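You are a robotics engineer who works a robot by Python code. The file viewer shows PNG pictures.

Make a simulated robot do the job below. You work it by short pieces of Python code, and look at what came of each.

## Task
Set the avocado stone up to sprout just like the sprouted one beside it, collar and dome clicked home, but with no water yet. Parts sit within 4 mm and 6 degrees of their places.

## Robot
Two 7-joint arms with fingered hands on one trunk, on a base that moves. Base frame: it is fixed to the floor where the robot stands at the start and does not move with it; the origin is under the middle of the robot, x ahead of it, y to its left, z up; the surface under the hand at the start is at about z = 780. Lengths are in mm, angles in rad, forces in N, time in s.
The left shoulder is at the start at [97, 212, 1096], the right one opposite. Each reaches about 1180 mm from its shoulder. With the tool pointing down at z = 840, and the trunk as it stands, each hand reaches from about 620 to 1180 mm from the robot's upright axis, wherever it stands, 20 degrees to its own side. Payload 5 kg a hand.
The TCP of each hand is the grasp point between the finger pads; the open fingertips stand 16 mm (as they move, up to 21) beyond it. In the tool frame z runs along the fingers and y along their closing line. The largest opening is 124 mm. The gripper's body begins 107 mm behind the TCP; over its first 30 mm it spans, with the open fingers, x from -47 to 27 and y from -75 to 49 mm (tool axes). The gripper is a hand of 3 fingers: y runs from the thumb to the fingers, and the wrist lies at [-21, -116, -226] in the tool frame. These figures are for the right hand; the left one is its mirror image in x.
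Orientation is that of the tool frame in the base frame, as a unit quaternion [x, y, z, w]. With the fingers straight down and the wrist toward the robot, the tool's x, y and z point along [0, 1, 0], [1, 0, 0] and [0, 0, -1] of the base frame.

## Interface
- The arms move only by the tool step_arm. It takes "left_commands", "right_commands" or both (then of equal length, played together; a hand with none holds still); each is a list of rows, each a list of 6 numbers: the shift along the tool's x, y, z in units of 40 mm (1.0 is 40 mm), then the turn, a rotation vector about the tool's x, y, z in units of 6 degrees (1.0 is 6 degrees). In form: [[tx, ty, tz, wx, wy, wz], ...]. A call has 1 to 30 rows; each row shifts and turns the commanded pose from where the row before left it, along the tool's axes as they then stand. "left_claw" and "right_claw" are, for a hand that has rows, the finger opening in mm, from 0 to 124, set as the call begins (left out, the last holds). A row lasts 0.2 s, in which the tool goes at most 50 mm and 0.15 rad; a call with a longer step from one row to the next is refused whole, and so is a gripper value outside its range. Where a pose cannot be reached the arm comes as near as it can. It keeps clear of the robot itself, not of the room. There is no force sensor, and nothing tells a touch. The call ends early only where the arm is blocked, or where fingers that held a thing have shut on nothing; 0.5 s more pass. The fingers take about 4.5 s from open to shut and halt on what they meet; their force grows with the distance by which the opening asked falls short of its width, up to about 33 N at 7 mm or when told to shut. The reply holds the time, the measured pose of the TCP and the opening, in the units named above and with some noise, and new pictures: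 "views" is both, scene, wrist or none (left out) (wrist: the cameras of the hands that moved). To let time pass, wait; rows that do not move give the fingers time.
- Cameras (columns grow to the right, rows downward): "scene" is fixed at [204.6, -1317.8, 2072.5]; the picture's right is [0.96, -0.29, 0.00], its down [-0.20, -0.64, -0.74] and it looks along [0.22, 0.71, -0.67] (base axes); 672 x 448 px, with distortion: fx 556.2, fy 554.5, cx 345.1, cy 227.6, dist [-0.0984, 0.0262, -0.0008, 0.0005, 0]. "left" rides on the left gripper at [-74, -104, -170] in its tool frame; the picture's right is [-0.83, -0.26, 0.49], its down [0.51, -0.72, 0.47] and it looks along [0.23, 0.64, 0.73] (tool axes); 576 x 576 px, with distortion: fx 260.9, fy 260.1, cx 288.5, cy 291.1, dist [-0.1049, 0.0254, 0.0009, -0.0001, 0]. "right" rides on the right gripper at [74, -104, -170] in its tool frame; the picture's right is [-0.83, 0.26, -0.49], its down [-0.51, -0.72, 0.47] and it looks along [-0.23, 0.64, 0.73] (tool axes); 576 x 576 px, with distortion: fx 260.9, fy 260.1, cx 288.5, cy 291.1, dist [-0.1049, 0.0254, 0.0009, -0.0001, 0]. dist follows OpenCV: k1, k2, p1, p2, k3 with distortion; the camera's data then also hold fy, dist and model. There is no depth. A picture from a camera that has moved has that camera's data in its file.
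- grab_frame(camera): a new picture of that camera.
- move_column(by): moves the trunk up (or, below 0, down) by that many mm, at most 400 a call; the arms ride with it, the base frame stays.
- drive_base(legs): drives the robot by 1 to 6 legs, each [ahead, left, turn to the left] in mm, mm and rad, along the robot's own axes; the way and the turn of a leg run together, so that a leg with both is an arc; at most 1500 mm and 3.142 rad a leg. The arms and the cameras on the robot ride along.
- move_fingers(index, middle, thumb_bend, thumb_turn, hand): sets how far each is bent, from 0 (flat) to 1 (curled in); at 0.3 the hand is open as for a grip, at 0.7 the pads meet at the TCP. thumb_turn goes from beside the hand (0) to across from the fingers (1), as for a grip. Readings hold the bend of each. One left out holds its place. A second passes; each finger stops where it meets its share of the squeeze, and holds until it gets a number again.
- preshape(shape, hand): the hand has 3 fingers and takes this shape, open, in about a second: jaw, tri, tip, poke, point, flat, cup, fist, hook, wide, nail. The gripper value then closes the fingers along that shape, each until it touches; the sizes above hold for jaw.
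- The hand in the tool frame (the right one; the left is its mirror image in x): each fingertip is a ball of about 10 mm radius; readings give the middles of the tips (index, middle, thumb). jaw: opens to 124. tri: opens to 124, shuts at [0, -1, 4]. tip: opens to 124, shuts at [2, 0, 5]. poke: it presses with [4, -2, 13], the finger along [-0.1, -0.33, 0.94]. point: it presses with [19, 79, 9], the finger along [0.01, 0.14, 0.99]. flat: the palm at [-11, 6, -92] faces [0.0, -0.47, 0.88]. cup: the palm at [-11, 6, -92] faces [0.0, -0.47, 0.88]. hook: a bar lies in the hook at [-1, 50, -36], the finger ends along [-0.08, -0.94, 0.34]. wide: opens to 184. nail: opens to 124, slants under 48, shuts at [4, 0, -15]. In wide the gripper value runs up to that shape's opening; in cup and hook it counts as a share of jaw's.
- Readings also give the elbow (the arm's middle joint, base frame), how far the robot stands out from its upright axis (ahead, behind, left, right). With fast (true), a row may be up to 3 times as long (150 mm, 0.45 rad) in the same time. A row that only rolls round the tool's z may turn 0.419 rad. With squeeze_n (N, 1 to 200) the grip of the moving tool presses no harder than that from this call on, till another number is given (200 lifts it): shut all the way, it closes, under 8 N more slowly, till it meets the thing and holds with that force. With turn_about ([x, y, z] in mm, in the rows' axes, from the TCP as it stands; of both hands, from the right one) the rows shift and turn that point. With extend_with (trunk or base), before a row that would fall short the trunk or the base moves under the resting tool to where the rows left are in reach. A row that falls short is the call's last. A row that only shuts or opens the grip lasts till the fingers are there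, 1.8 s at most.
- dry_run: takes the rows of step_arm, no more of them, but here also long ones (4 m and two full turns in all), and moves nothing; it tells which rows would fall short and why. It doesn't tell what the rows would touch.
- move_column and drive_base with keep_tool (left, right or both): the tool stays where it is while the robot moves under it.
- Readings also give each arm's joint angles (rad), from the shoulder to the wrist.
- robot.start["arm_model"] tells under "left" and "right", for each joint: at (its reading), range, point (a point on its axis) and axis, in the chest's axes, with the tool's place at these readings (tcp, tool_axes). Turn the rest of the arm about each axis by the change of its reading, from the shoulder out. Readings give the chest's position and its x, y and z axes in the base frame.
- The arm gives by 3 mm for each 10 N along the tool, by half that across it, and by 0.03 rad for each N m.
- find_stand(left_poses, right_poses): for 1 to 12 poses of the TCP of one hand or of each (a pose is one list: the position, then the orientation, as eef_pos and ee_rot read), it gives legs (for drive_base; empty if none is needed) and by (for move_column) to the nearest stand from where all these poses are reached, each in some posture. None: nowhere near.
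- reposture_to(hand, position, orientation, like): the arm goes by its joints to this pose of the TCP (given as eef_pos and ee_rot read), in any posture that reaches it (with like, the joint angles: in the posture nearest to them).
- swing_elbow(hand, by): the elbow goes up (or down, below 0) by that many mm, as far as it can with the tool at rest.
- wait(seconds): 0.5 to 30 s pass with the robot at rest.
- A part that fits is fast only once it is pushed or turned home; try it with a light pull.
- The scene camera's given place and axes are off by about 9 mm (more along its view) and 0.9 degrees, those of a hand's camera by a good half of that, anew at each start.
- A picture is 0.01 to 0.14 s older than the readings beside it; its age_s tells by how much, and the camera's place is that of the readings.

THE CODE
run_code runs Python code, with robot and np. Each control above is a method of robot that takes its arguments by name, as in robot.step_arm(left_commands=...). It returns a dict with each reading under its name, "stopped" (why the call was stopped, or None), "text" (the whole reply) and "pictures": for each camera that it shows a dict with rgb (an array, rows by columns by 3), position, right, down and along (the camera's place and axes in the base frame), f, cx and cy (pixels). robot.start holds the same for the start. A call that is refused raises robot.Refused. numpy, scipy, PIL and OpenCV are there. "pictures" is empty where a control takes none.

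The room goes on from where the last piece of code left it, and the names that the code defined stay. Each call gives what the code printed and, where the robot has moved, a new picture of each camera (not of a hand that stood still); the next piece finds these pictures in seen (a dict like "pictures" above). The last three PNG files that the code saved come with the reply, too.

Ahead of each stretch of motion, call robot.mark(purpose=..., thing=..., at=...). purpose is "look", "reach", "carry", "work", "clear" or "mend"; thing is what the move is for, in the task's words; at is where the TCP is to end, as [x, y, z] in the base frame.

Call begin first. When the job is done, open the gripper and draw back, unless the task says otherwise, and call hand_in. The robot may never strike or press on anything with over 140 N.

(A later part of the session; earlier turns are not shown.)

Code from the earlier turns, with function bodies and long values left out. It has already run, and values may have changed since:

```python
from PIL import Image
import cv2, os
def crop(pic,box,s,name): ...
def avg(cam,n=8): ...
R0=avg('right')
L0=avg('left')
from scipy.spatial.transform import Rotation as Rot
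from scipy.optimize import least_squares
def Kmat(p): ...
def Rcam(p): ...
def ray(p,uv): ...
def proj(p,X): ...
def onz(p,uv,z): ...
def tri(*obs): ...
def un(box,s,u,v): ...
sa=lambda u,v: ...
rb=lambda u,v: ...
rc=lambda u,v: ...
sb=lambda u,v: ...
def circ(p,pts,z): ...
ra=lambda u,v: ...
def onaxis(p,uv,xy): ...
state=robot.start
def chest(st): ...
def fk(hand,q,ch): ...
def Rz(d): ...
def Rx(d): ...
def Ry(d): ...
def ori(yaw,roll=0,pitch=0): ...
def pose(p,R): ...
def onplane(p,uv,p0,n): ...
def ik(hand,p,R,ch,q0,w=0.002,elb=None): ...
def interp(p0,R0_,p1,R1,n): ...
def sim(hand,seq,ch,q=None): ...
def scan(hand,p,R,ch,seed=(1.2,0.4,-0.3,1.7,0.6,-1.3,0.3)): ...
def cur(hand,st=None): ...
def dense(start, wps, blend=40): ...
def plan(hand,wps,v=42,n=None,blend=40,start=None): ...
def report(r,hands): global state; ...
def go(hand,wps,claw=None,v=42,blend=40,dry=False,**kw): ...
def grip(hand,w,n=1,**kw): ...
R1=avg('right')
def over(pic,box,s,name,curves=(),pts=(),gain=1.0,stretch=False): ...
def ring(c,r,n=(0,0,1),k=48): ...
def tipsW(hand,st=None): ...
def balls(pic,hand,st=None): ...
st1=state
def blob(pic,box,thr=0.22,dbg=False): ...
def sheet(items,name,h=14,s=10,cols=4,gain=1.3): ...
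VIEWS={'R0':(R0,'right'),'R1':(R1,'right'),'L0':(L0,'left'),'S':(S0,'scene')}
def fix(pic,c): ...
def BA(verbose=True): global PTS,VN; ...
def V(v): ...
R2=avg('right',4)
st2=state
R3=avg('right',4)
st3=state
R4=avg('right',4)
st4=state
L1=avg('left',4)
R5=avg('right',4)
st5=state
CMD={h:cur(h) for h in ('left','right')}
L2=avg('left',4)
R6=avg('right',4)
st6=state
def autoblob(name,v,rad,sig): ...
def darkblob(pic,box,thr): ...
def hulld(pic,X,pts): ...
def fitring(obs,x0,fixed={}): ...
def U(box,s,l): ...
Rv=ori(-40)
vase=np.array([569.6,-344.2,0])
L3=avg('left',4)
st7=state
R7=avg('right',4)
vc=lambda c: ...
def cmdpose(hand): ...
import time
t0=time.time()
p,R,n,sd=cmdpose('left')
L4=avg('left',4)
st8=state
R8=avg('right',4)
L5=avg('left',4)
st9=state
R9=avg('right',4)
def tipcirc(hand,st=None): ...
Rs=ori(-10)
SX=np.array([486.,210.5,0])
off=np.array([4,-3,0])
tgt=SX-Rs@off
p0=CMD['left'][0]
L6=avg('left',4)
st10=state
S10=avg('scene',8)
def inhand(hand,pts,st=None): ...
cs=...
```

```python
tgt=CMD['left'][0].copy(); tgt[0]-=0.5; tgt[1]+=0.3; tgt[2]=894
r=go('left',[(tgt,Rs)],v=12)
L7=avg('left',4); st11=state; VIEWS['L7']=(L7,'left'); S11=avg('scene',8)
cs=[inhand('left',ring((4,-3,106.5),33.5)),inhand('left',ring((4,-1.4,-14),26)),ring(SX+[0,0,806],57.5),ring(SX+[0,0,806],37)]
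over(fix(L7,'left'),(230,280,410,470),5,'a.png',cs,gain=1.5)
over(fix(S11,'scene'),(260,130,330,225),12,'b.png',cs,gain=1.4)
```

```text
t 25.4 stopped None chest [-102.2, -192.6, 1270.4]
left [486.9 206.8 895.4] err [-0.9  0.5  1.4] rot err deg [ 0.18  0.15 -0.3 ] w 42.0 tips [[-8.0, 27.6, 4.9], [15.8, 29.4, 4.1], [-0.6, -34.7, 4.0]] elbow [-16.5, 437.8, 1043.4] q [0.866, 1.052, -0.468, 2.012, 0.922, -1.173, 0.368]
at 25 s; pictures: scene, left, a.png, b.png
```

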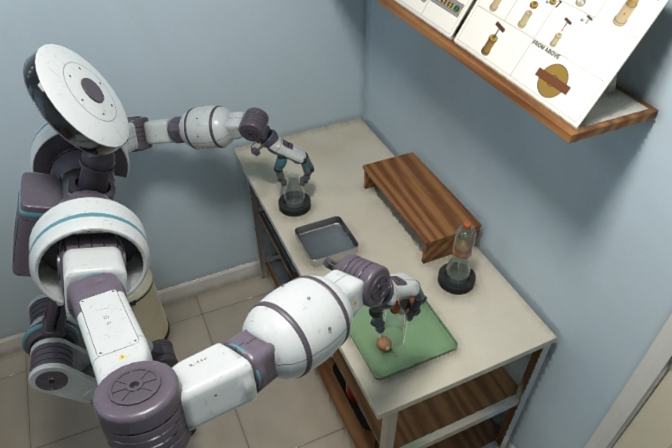

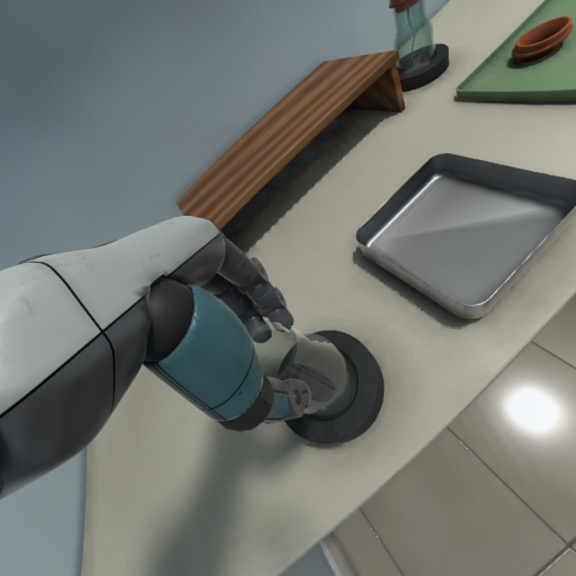

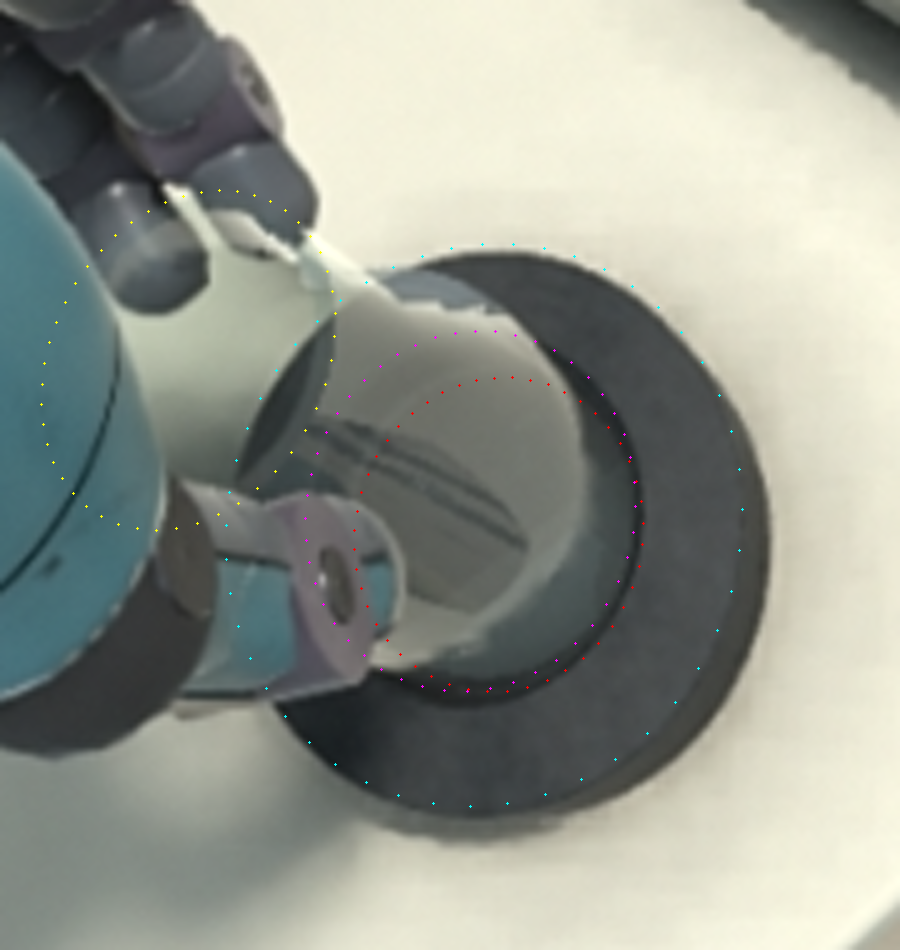

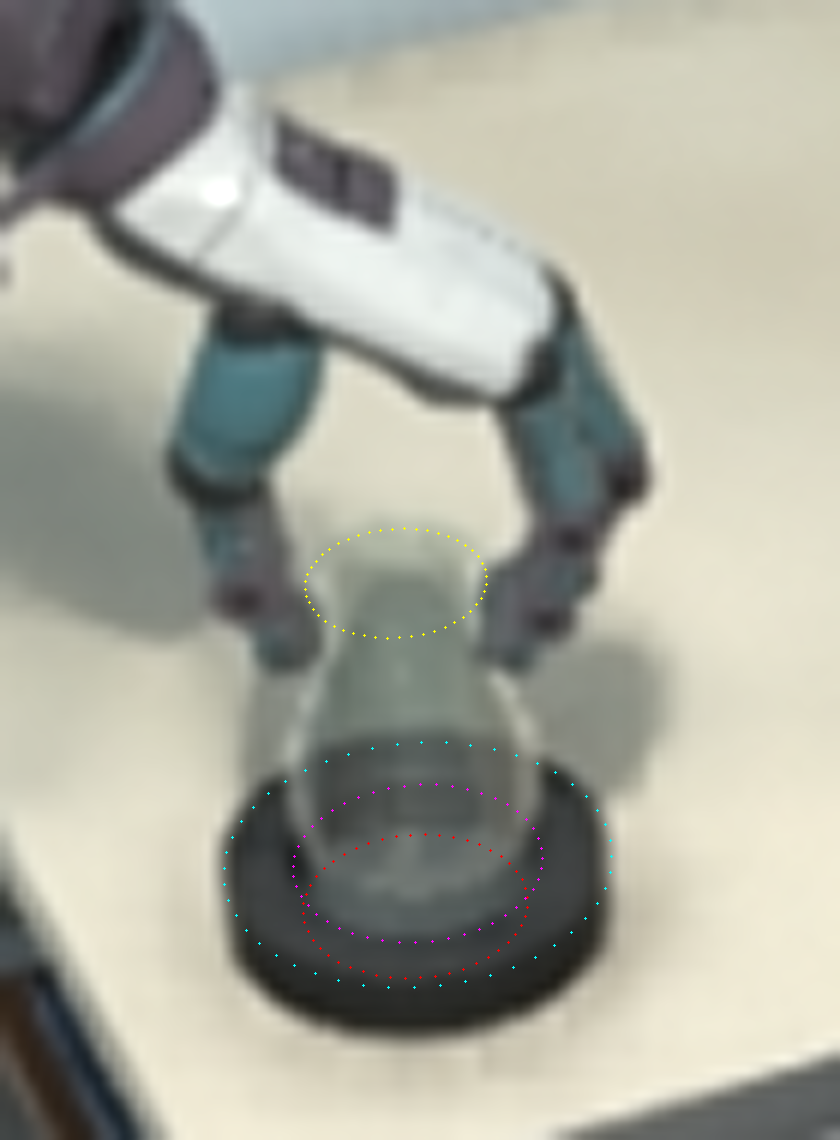

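```python
def fkz(hand,st=None):
    st=st or state; return fk(hand,st[hand+'_joint angles'],chest(st))[0].round(1)
def shift(a,b,box):
    A=np.asarray(a['rgb'],np.float32).mean(2);B=np.asarray(b['rgb'],np.float32).mean(2)
    T=A[box[1]:box[3],box[0]:box[2]]; m=25; x0=max(box[0]-m,0); y0=max(box[1]-m,0)
    res=cv2.matchTemplate(B[y0:box[3]+m,x0:box[2]+m],T,cv2.TM_CCOEFF_NORMED); _,_,_,l=cv2.minMaxLoc(res)
    W=np.array([[1,0,x0+l[0]],[0,1,y0+l[1]]],np.float32)
    cc,W=cv2.findTransformECC(T,B,W,cv2.MOTION_TRANSLATION,(3,100,1e-6),None,3)
    return (W[:,2]-box[:2]).round(2),round(cc,3)
tgt[2]=891
r=go('left',[(tgt,Rs)],v=12)
L8=avg('left',4); st12=state; S12=avg('scene',8)
print(fkz('left',st10),fkz('left',st11),fkz('left'))
print(shift(S10,S11,(268,130,315,165)),shift(S11,S12,(268,137,315,172)),proj(V('S'),[[487,206,990],[487,206,956],[487,206,953]]))
over(fix(L8,'left'),(230,280,410,470),5,'a.png',cs,gain=1.5)
```

```text
t 26.0 stopped None chest [-105.0, -193.6, 1269.7]
left [486.5 206.7 895.2] err [-1.3  0.4  4.2] rot err deg [ 0.32 -0.03 -0.3 ] w 41.7 tips [[-6.9, 26.5, 4.0], [15.4, 28.8, 4.1], [-0.6, -34.7, 4.0]] elbow [-16.5, 437.8, 1043.4] q [0.866, 1.049, -0.469, 2.011, 0.918, -1.171, 0.368]
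[489.3 206.9 928. ] [488.2 207.9 895.4] [487.1 206.2 895. ]
(array([0.3 , 8.13]), 0.978) (array([-0.24,  0.13]), 0.997) [[291.5253441  159.60170035]
 [292.17816318 167.85987855]
 [292.23513978 168.57929503]]
at 26 s; pictures: scene, a.png
```

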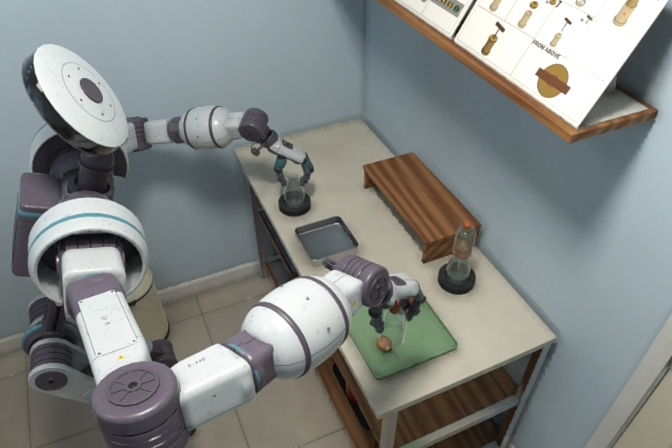

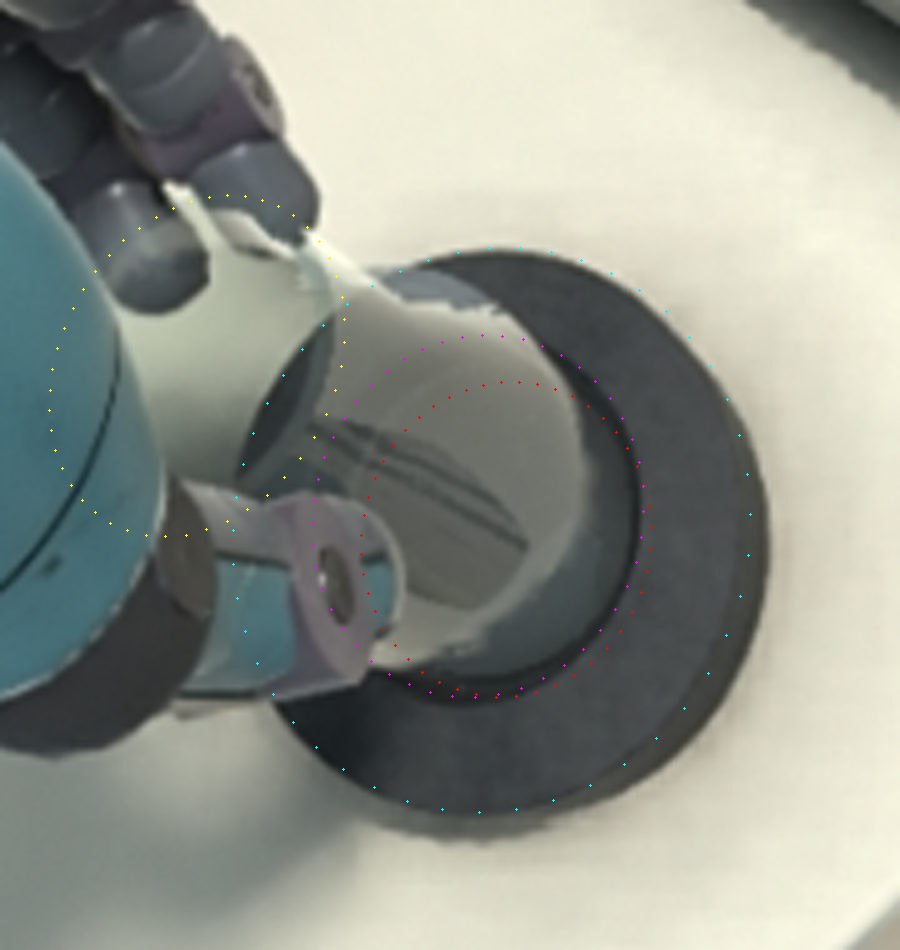

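```python
tgt[2]=950
robot.mark(purpose='clear',thing='glass vase',at=list(tgt))
r=grip('left',80)
r=go('left',[(tgt,Rs)],v=30)
L9=avg('left',8); st13=state; VIEWS['L9']=(L9,'left'); S13=avg('scene',16)
over(fix(L9,'left'),(250,300,410,470),6,'a.png',[ring(SX+[0,0,909.5],26)]+cs[2:],stretch=True)
cc=np.array([692.5,-341.3,0]); cp=[(784,22),(795,30),(800,30),(808,27)]
A=[]
for v,box,s in [('L7',(500,5,576,75),8),('R5',(170,165,231,221),10),('R2',(170,225,239,288),9),('L3',(240,325,301,381),10)]:
    over(V(v),box,s,'t.png',[ring(cc+[0,0,z],r_) for z,r_ in cp],gain=1.5); A.append(Image.open('t.png').copy())
im=Image.new('RGB',(1240,1130))
for i,a in enumerate(A): im.paste(a,((i%2)*620,(i//2)*565))
os.remove('t.png'); im.save('b.png')
over(fix(S13,'scene'),(260,130,330,225),12,'c.png',[ring(SX+[0,0,909.5],26)]+cs[2:],stretch=True)
```

```text
t 27.6 stopped None chest [-104.0, -194.0, 1270.6]
left [487.9 205.3 891.1] err [ 0.1 -1.   0.1] rot err deg [ 0.16 -0.01 -0.3 ] w 78.9 tips [[-9.3, 48.5, 5.5], [15.7, 49.1, 3.6], [0.5, -51.4, 4.1]] elbow [-15.3, 438.4, 1045.6] q [0.86, 1.049, -0.471, 2.009, 0.913, -1.164, 0.368]
t 28.8 stopped None chest [-104.2, -193.8, 1271.5]
left [487.5 206.8 950.8] err [-0.3  0.5  0.8] rot err deg [ 0.24 -0.1  -0.3 ] w 79.7 tips [[-9.3, 48.5, 5.5], [15.7, 49.1, 3.6], [0.5, -51.4, 4.1]] elbow [-3.0, 444.1, 1063.9] q [0.944, 1.072, -0.456, 2.042, 0.983, -1.25, 0.379]
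at 29 s; pictures: scene, left, a.png, b.png, c.png
```

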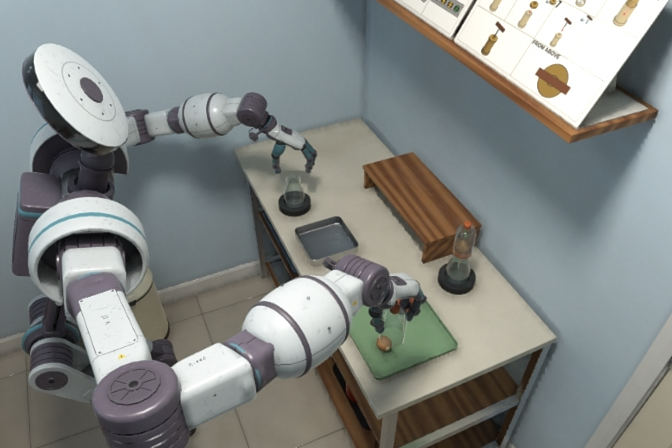

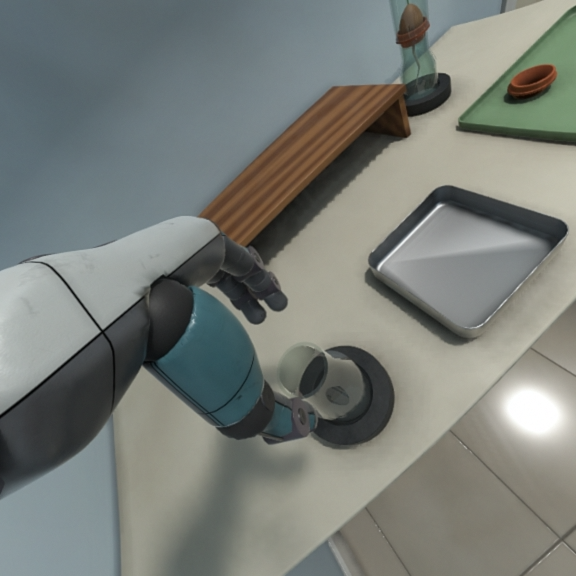

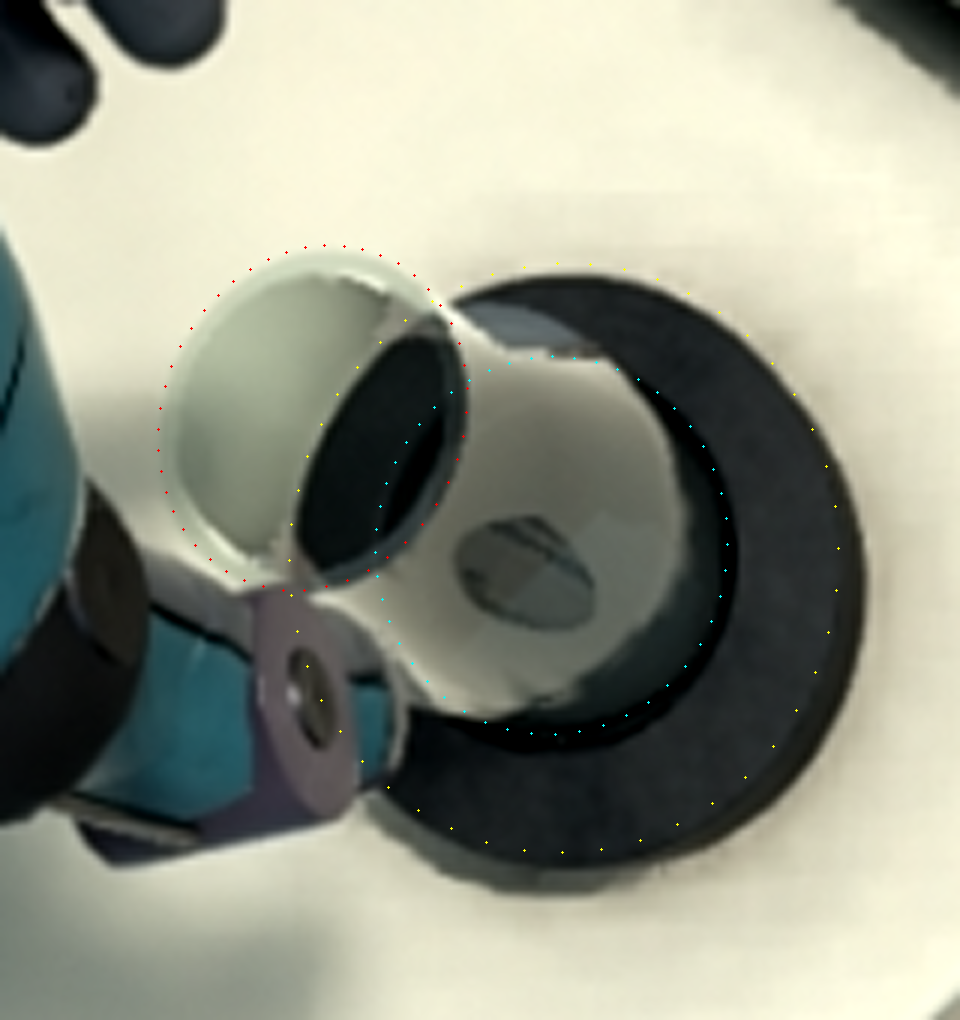

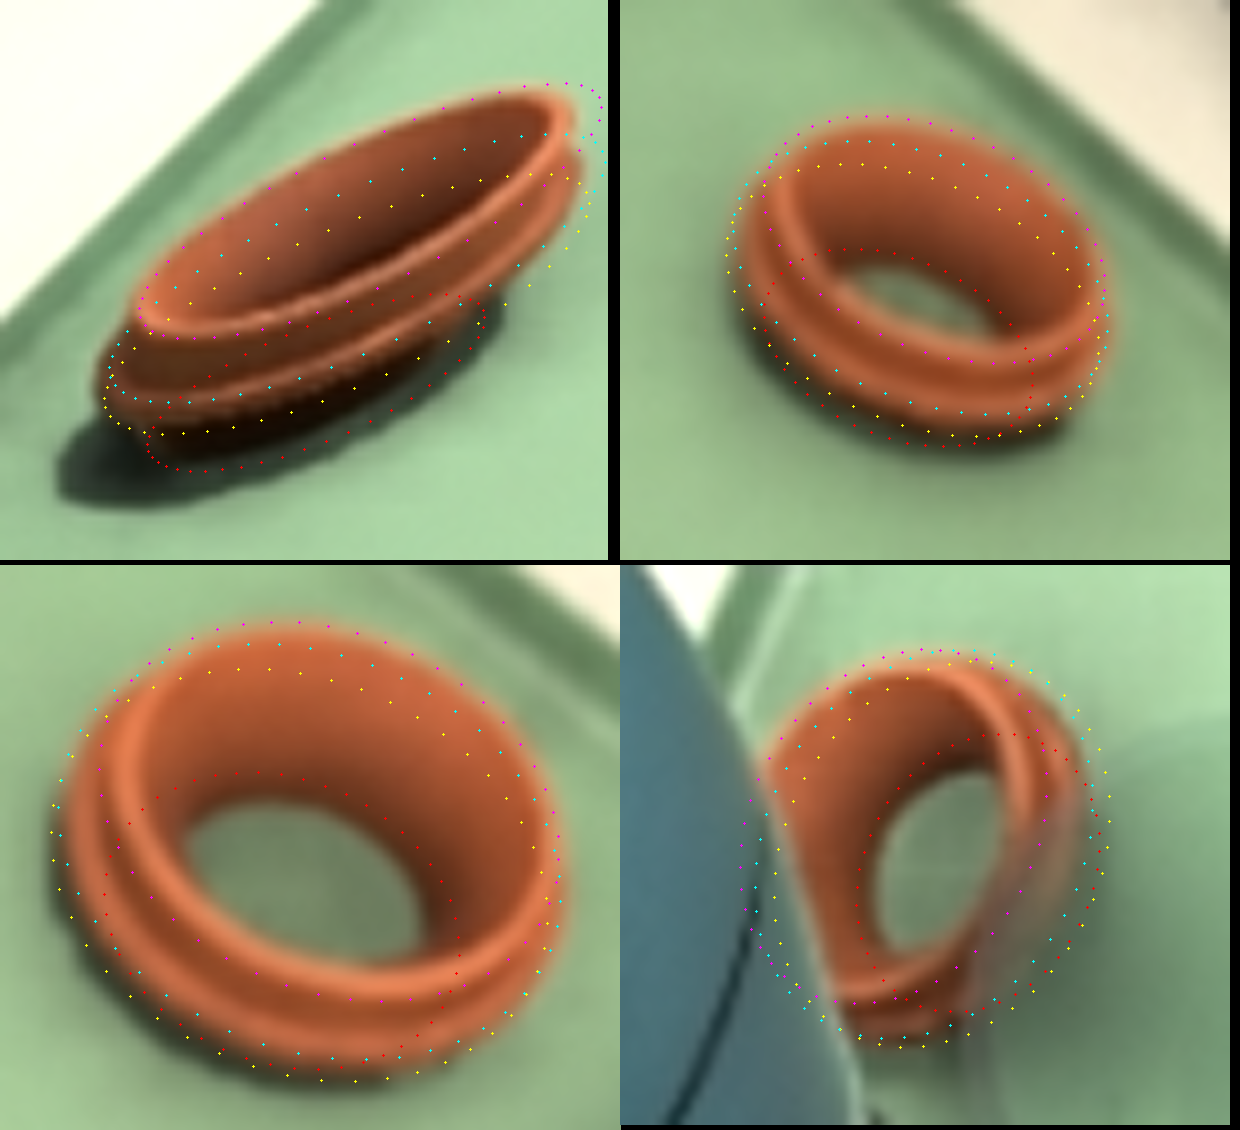

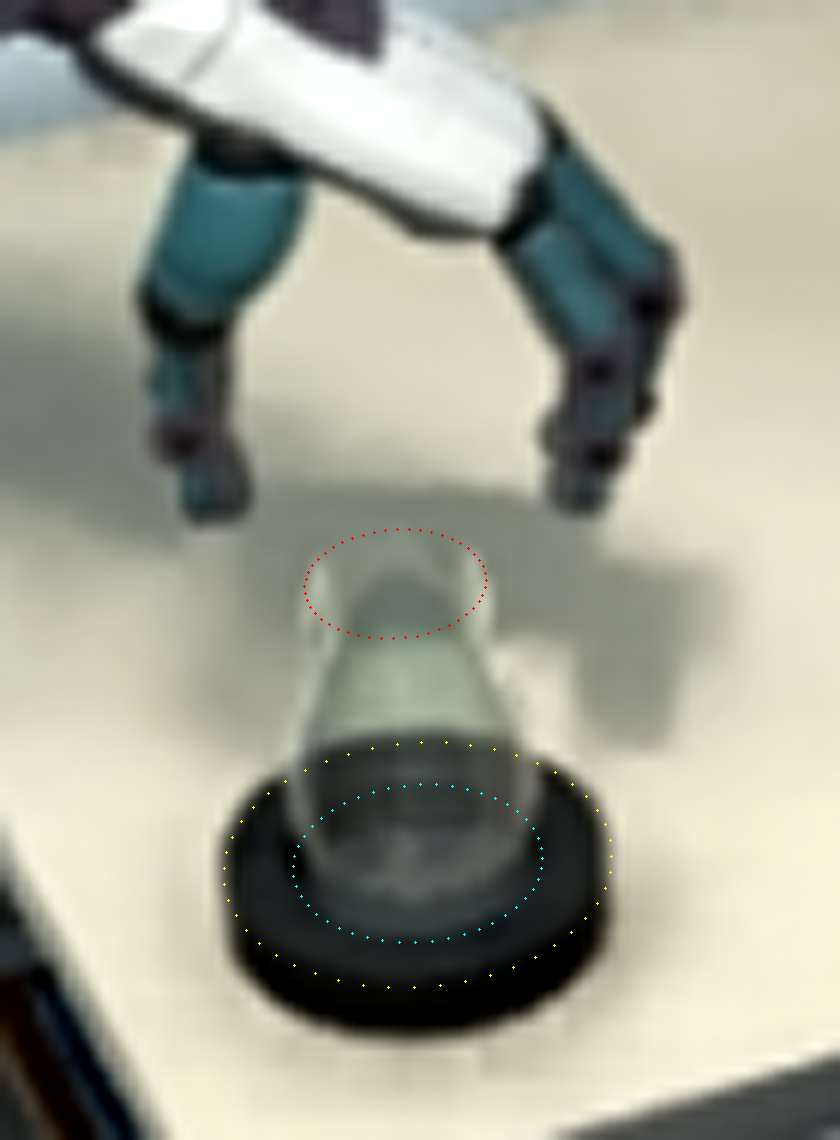

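```python
Rc=ori(-35); tgt=cc-Rc@np.array([3.5,-1,0])
robot.mark(purpose='reach',thing='collar',at=list(tgt+[0,0,804]))
r=go('left',[(tgt+[-10,40,905],Rc),(tgt+[0,0,836],Rc)],blend=60)
L10=avg('left',8); st14=state; VIEWS['L10']=(L10,'left'); R10=avg('right',4)
cp=[(784,22),(796,29.5),(800,29.5),(808,26.7)]
cs=[ring(cc+[0,0,z],r_) for z,r_ in cp]
over(fix(L10,'left'),(230,280,370,450),6,'a.png',cs+balls(L10,'left'),gain=1.4)
over(fix(R10,'right'),(120,190,240,300),8,'b.png',cs+balls(R10,'left'),gain=1.4)
```

```text
t 32.7 stopped None chest [-104.1, -193.7, 1271.0]
left [ 690.7 -343.6  835.5] err [-0.6  1.1 -0.5] rot err deg [0.2  0.36 0.03] w 79.8 tips [[-9.3, 48.5, 5.5], [15.7, 49.1, 3.6], [0.5, -51.4, 4.1]] elbow [286.6, 37.9, 993.6] q [1.368, 0.017, -0.969, 1.225, 0.625, -1.161, 0.209]
at 33 s; pictures: scene, left, a.png, b.png
```

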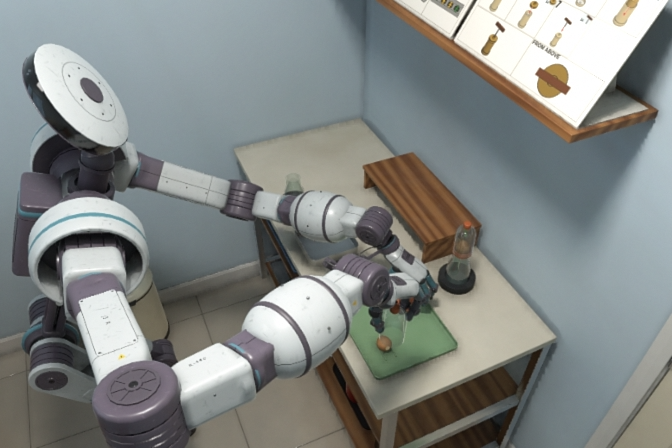

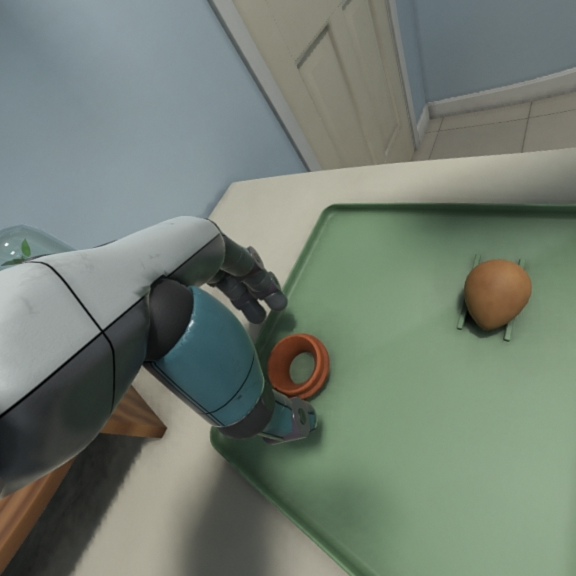

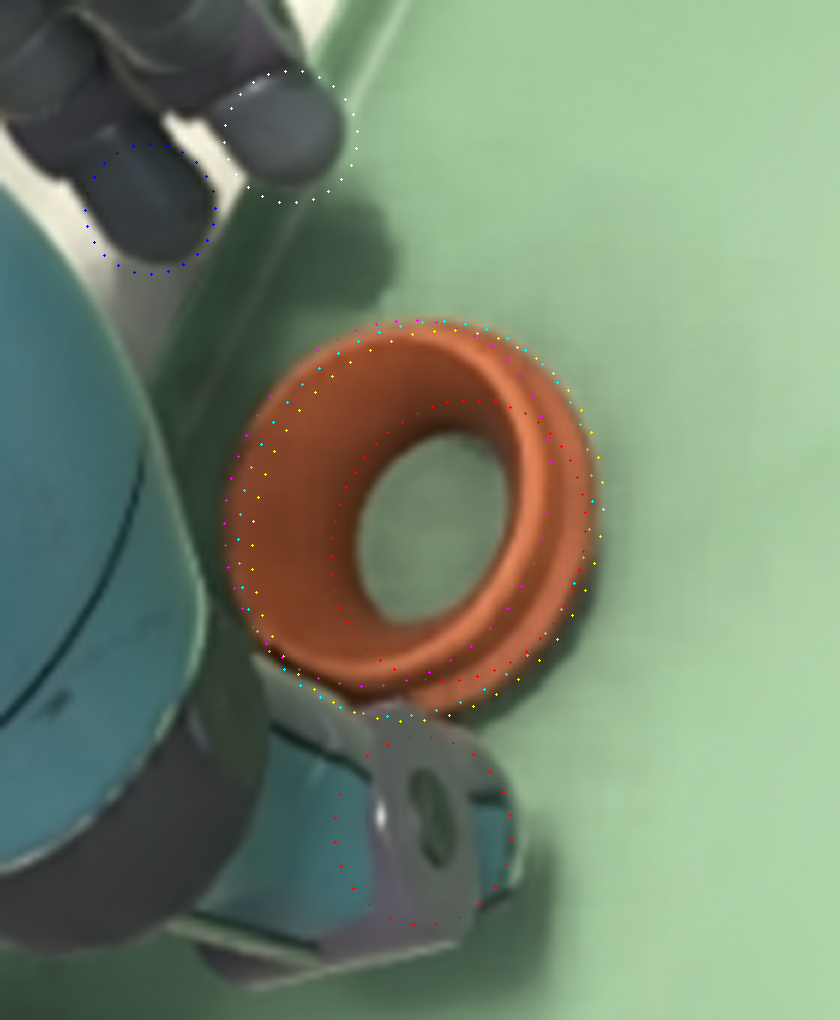

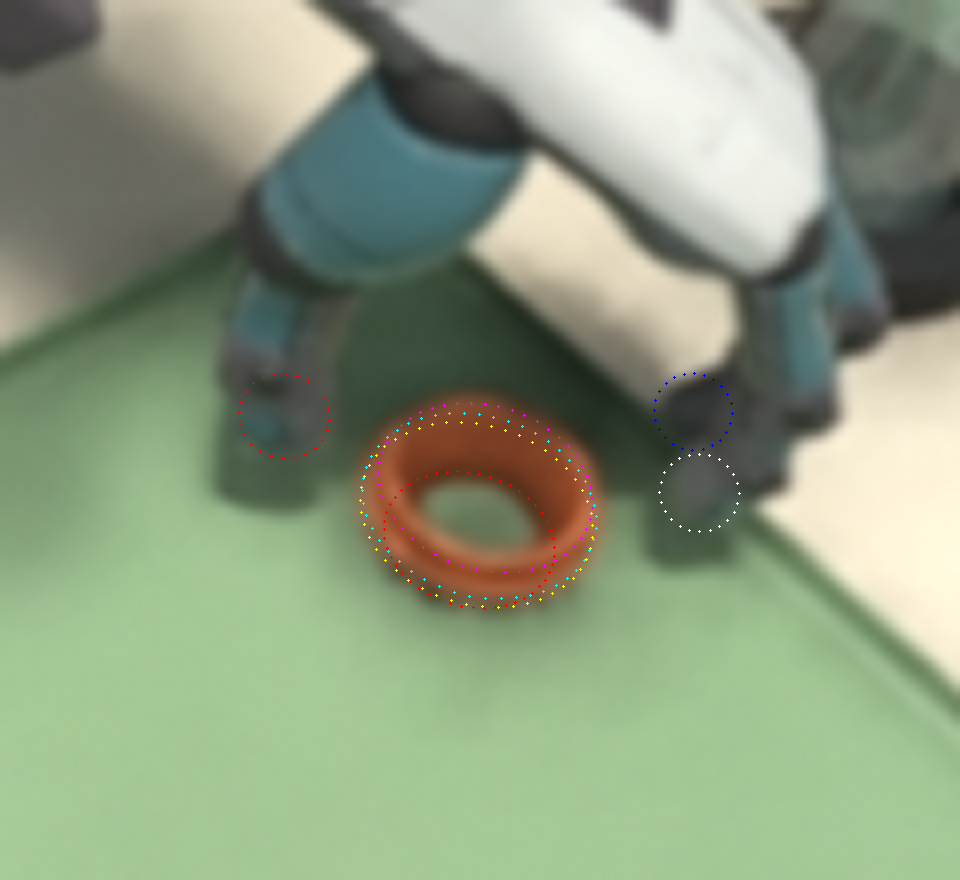

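```python
r=go('left',[(tgt+[0.3,0,805],Rc)],claw=71,v=12)
L11=avg('left',6); st15=state; VIEWS['L11']=(L11,'left')
r=grip('left',0,squeeze_n=30)
L12=avg('left',6); st16=state; VIEWS['L12']=(L12,'left'); R12=avg('right',4)
print(tipcirc('left'))
over(fix(L11,'left'),(220,280,340,430),7,'a.png',cs,gain=1.4)
over(fix(L12,'left'),(220,280,340,430),7,'b.png',cs+balls(L12,'left'),gain=1.4)
over(fix(R12,'right'),(120,190,240,300),8,'c.png',cs+balls(R12,'left'),gain=1.4)
```

```text
t 34.0 stopped None chest [-103.4, -193.1, 1270.7]
left [ 690.6 -345.1  806.4] err [-1.  -0.4  1.4] rot err deg [0.2  0.36 0.03] w 71.3 tips [[-8.2, 44.8, 5.0], [16.2, 45.2, 4.9], [0.7, -47.2, 3.2]] elbow [284.2, 37.3, 981.2] q [1.353, 0.016, -0.991, 1.189, 0.62, -1.107, 0.204]
t 35.7 stopped None chest [-104.9, -194.2, 1270.6]
left [ 692.2 -344.8  810.5] err [ 0.6 -0.1  5.5] rot err deg [ 0.11 -0.2   0.03] w 43.5 tips [[-8.3, 29.9, 4.5], [16.0, 31.8, 4.3], [-0.5, -32.5, 2.7]] elbow [285.5, 38.5, 984.9] q [1.354, 0.017, -0.991, 1.194, 0.616, -1.107, 0.206]
[ 6.3  0.  33.2]
at 36 s; pictures: scene, left, a.png, b.png, c.png
```

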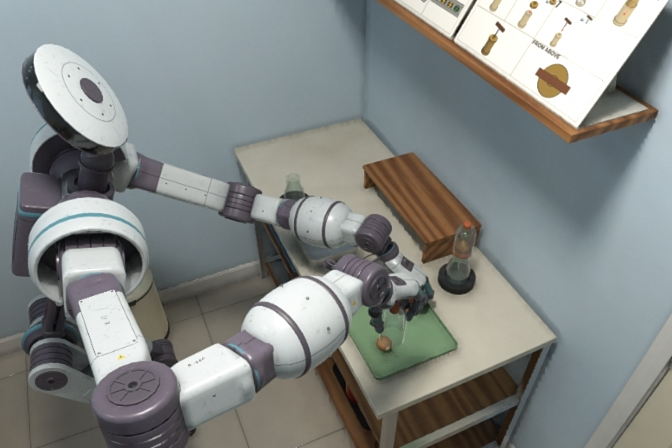

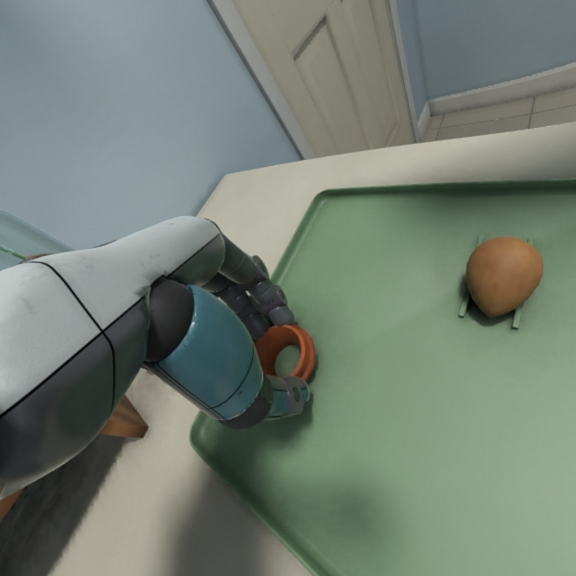

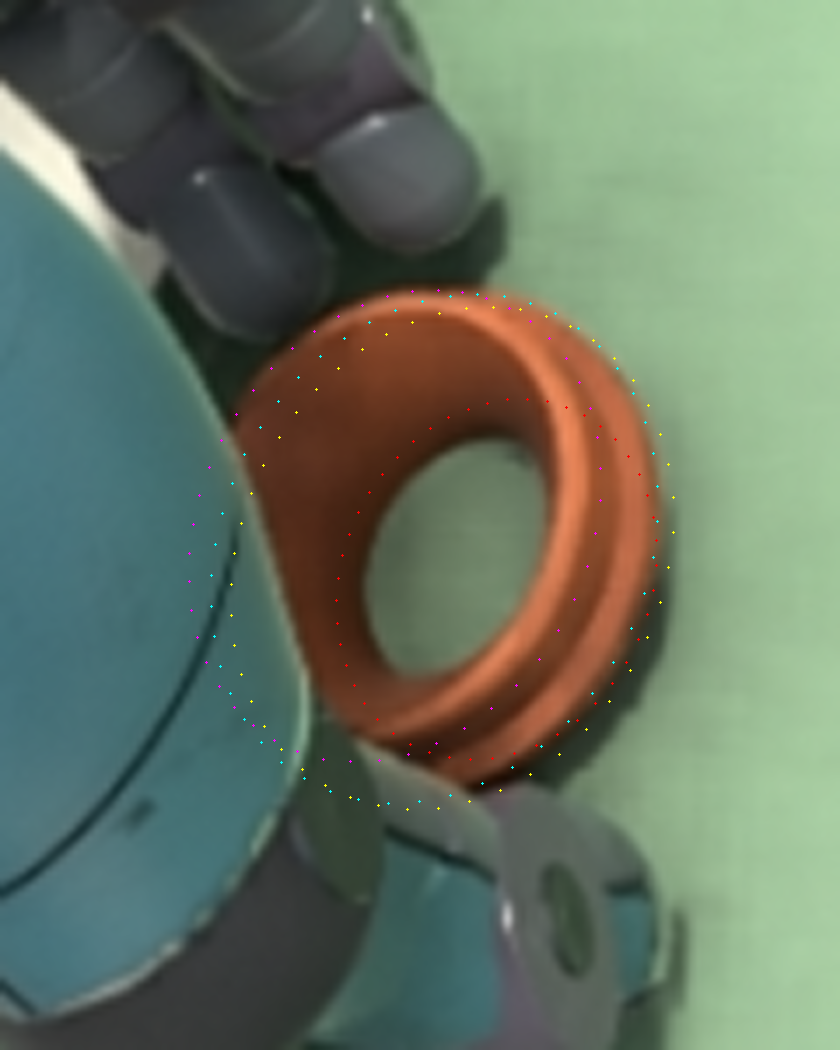

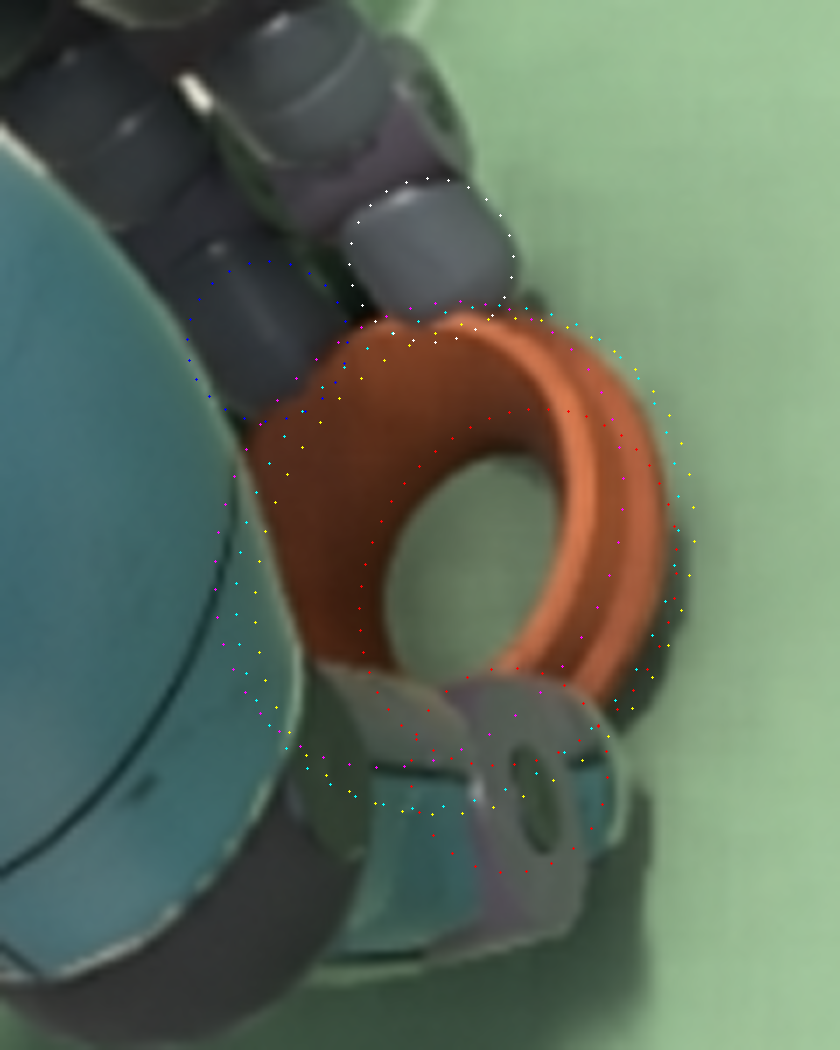

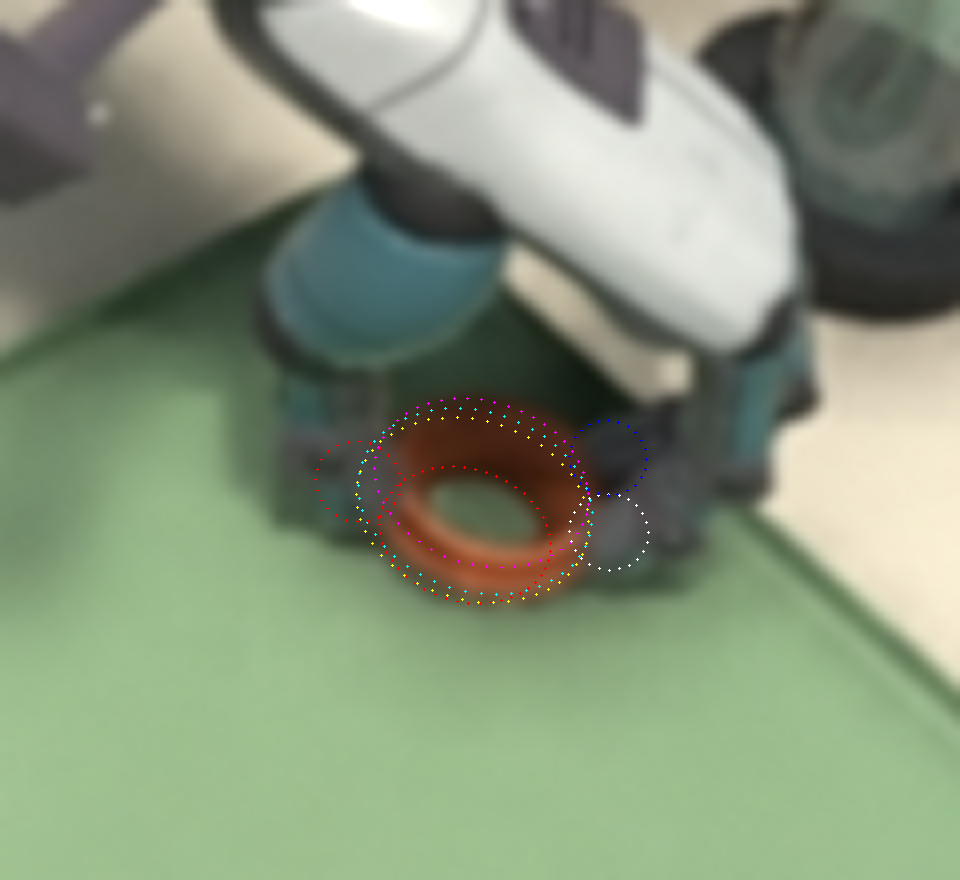

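```python
robot.mark(purpose='carry',thing='collar',at=[486,206,925])
p0=CMD['left'][0]
r=go('left',[(p0+[0,0,25],Rc)],v=10,squeeze_n=20)
L13=avg('left',6); st17=state; R13=avg('right',4)
print(tipcirc('left'))
over(fix(L13,'left'),(220,280,340,430),7,'a.png',[c+[0,0,20] for c in cs],gain=1.4)
over(fix(R13,'right'),(120,180,240,290),8,'b.png',[c+[0,0,20] for c in cs],gain=1.4)
```

```text
t 37.2 stopped None chest [-104.2, -193.1, 1270.0]
left [ 690.8 -344.4  831. ] err [-0.8  0.3  1. ] rot err deg [0.15 0.21 0.03] w 42.3 tips [[-8.3, 29.9, 4.5], [16.2, 32.4, 5.2], [-0.5, -32.5, 2.7]] elbow [287.4, 40.5, 988.5] q [1.37, 0.019, -0.979, 1.22, 0.627, -1.148, 0.213]
[ 7.1  0.1 33.5]
at 37 s; pictures: scene, left, a.png, b.png
```

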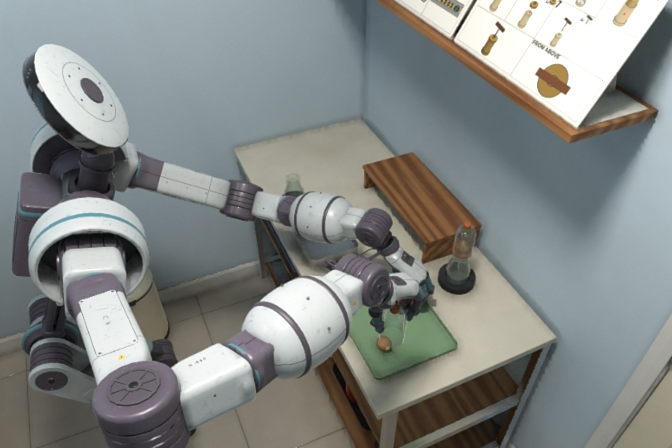

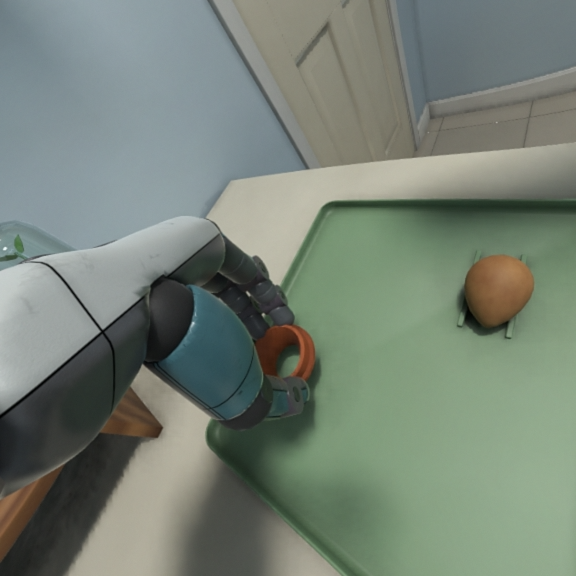

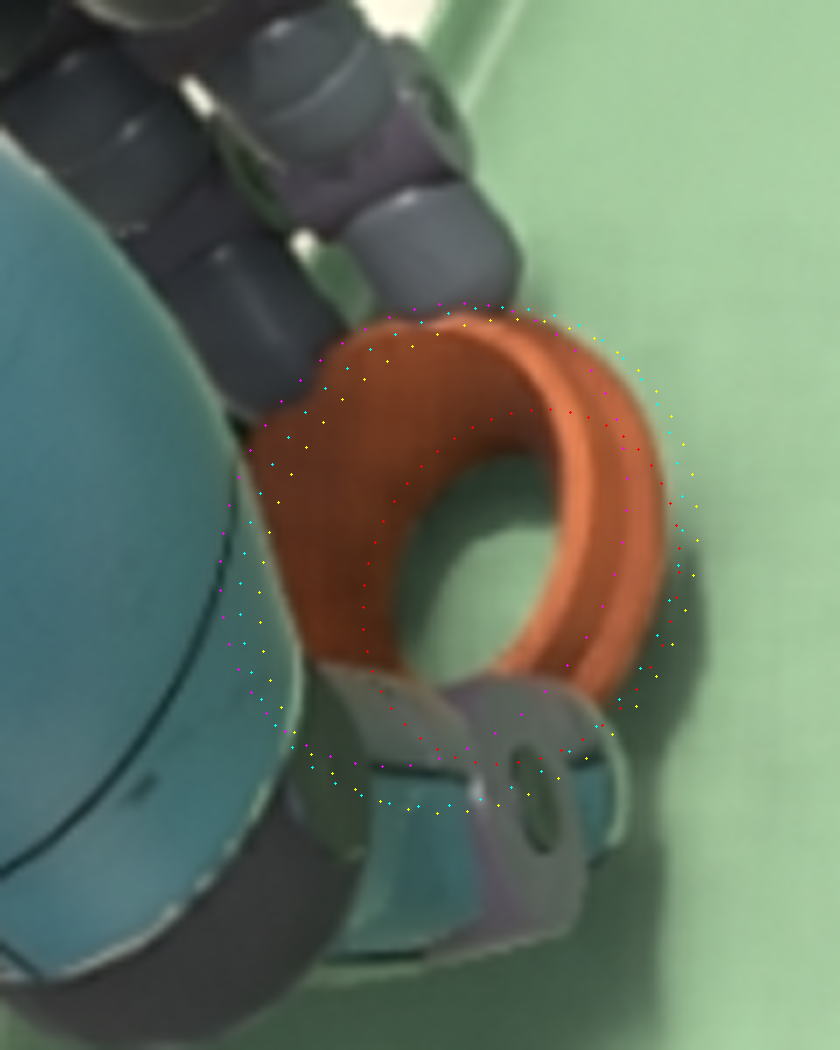

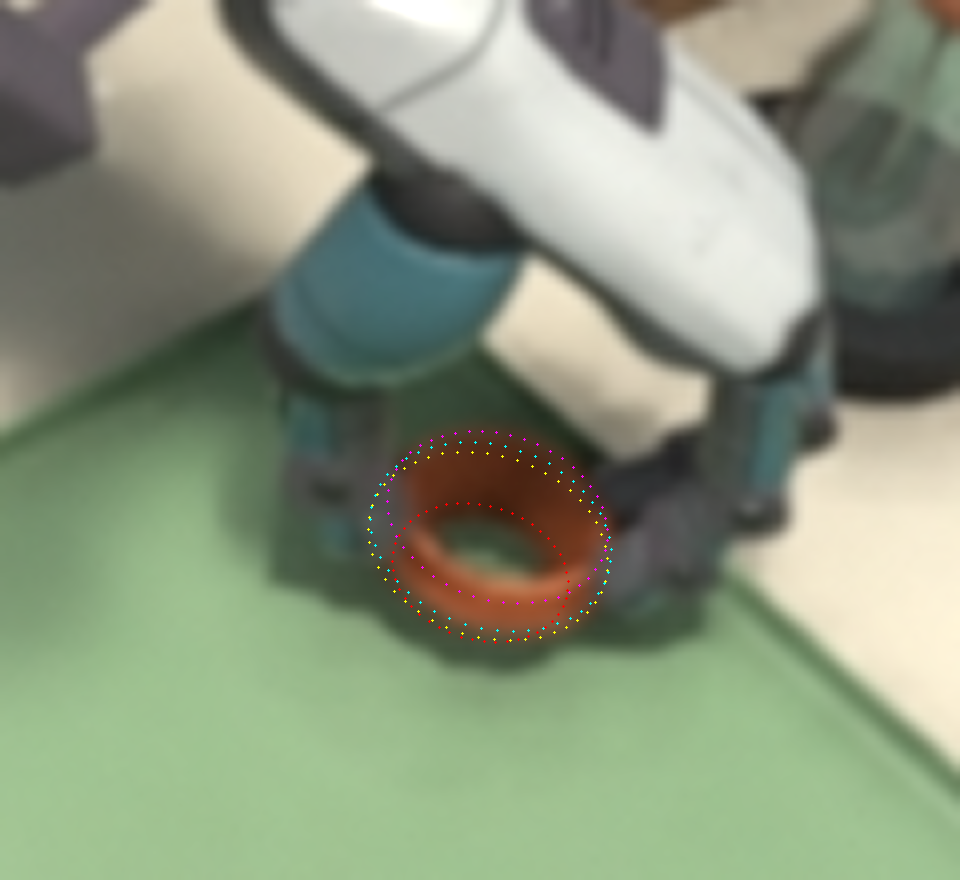

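```python
tgt=SX-Rs@np.array([5,-1,0]); p0=CMD['left'][0]
r=go('left',[(p0+[-20,60,90],Rc),(tgt+[10,-70,968],Rs),(tgt+[0,0,966],Rs),(tgt+[0,0,944],Rs)],v=38,blend=35)
L14=avg('left',8); st18=state; VIEWS['L14']=(L14,'left'); S18=avg('scene',16)
def toolcam(hand,pairs):
    ps=[];Rs_=[]
    for pic,st in pairs:
        p,R=cur(hand,st); ps.append(R.T@(pic['position']-p)); Rs_.append(Rcam(pic)@R)
    print(np.std(ps,0).round(2)); return np.mean(ps,0),Rot.from_matrix(Rs_).mean().as_matrix()
TC={'left':toolcam('left',[(L0,robot.start),(L1,st5),(L2,st6),(L3,st7),(L4,st8),(L5,st9),(L6,st10),(L7,st11),(L8,st12),(L9,st13),(L10,st14),(L11,st15),(L12,st16),(L13,st17),(L14,st18)]),
'right':toolcam('right',[(R0,robot.start),(R1,st1),(R2,st2),(R3,st3),(R4,st4),(R5,st5),(R6,st6),(R7,st7),(R8,st8),(R9,st9),(R10,st14),(R12,st16),(R13,st17)])}
def at(pic,hand,P_=None):
    p,R=P_ if P_ is not None else (np.zeros(3),np.eye(3))
    q=dict(pic); q['position']=p+R@TC[hand][0]; q['right'],q['down'],q['along']=TC[hand][1]@R.T; return fix(q,hand)
over(at(L14,'left',CMD['left']),(240,300,350,420),9,'a.png',[ring(SX+[0,0,909.5],26)],gain=1.3)
over(at(L11,'left'),(240,300,350,420),9,'b.png',gain=1.3)
over(fix(S18,'scene'),(260,130,330,225),12,'c.png',[ring(SX+[0,0,909.5],26)],gain=1.2)
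```

```text
t 41.8 stopped None chest [-104.3, -193.2, 1270.3]
left [486.4 205.5 946.2] err [0.3 0.1 2.2] rot err deg [-0.18 -0.15 -0.23] w 42.7 tips [[-8.2, 28.8, 3.7], [15.9, 31.3, 5.0], [0.8, -34.2, 3.9]] elbow [-6.5, 441.0, 1062.0] q [0.922, 1.066, -0.436, 2.042, 0.979, -1.243, 0.375]
[1.06 0.84 0.99]
[0.96 0.77 0.9 ]
at 42 s; pictures: scene, left, a.png, b.png, c.png
```

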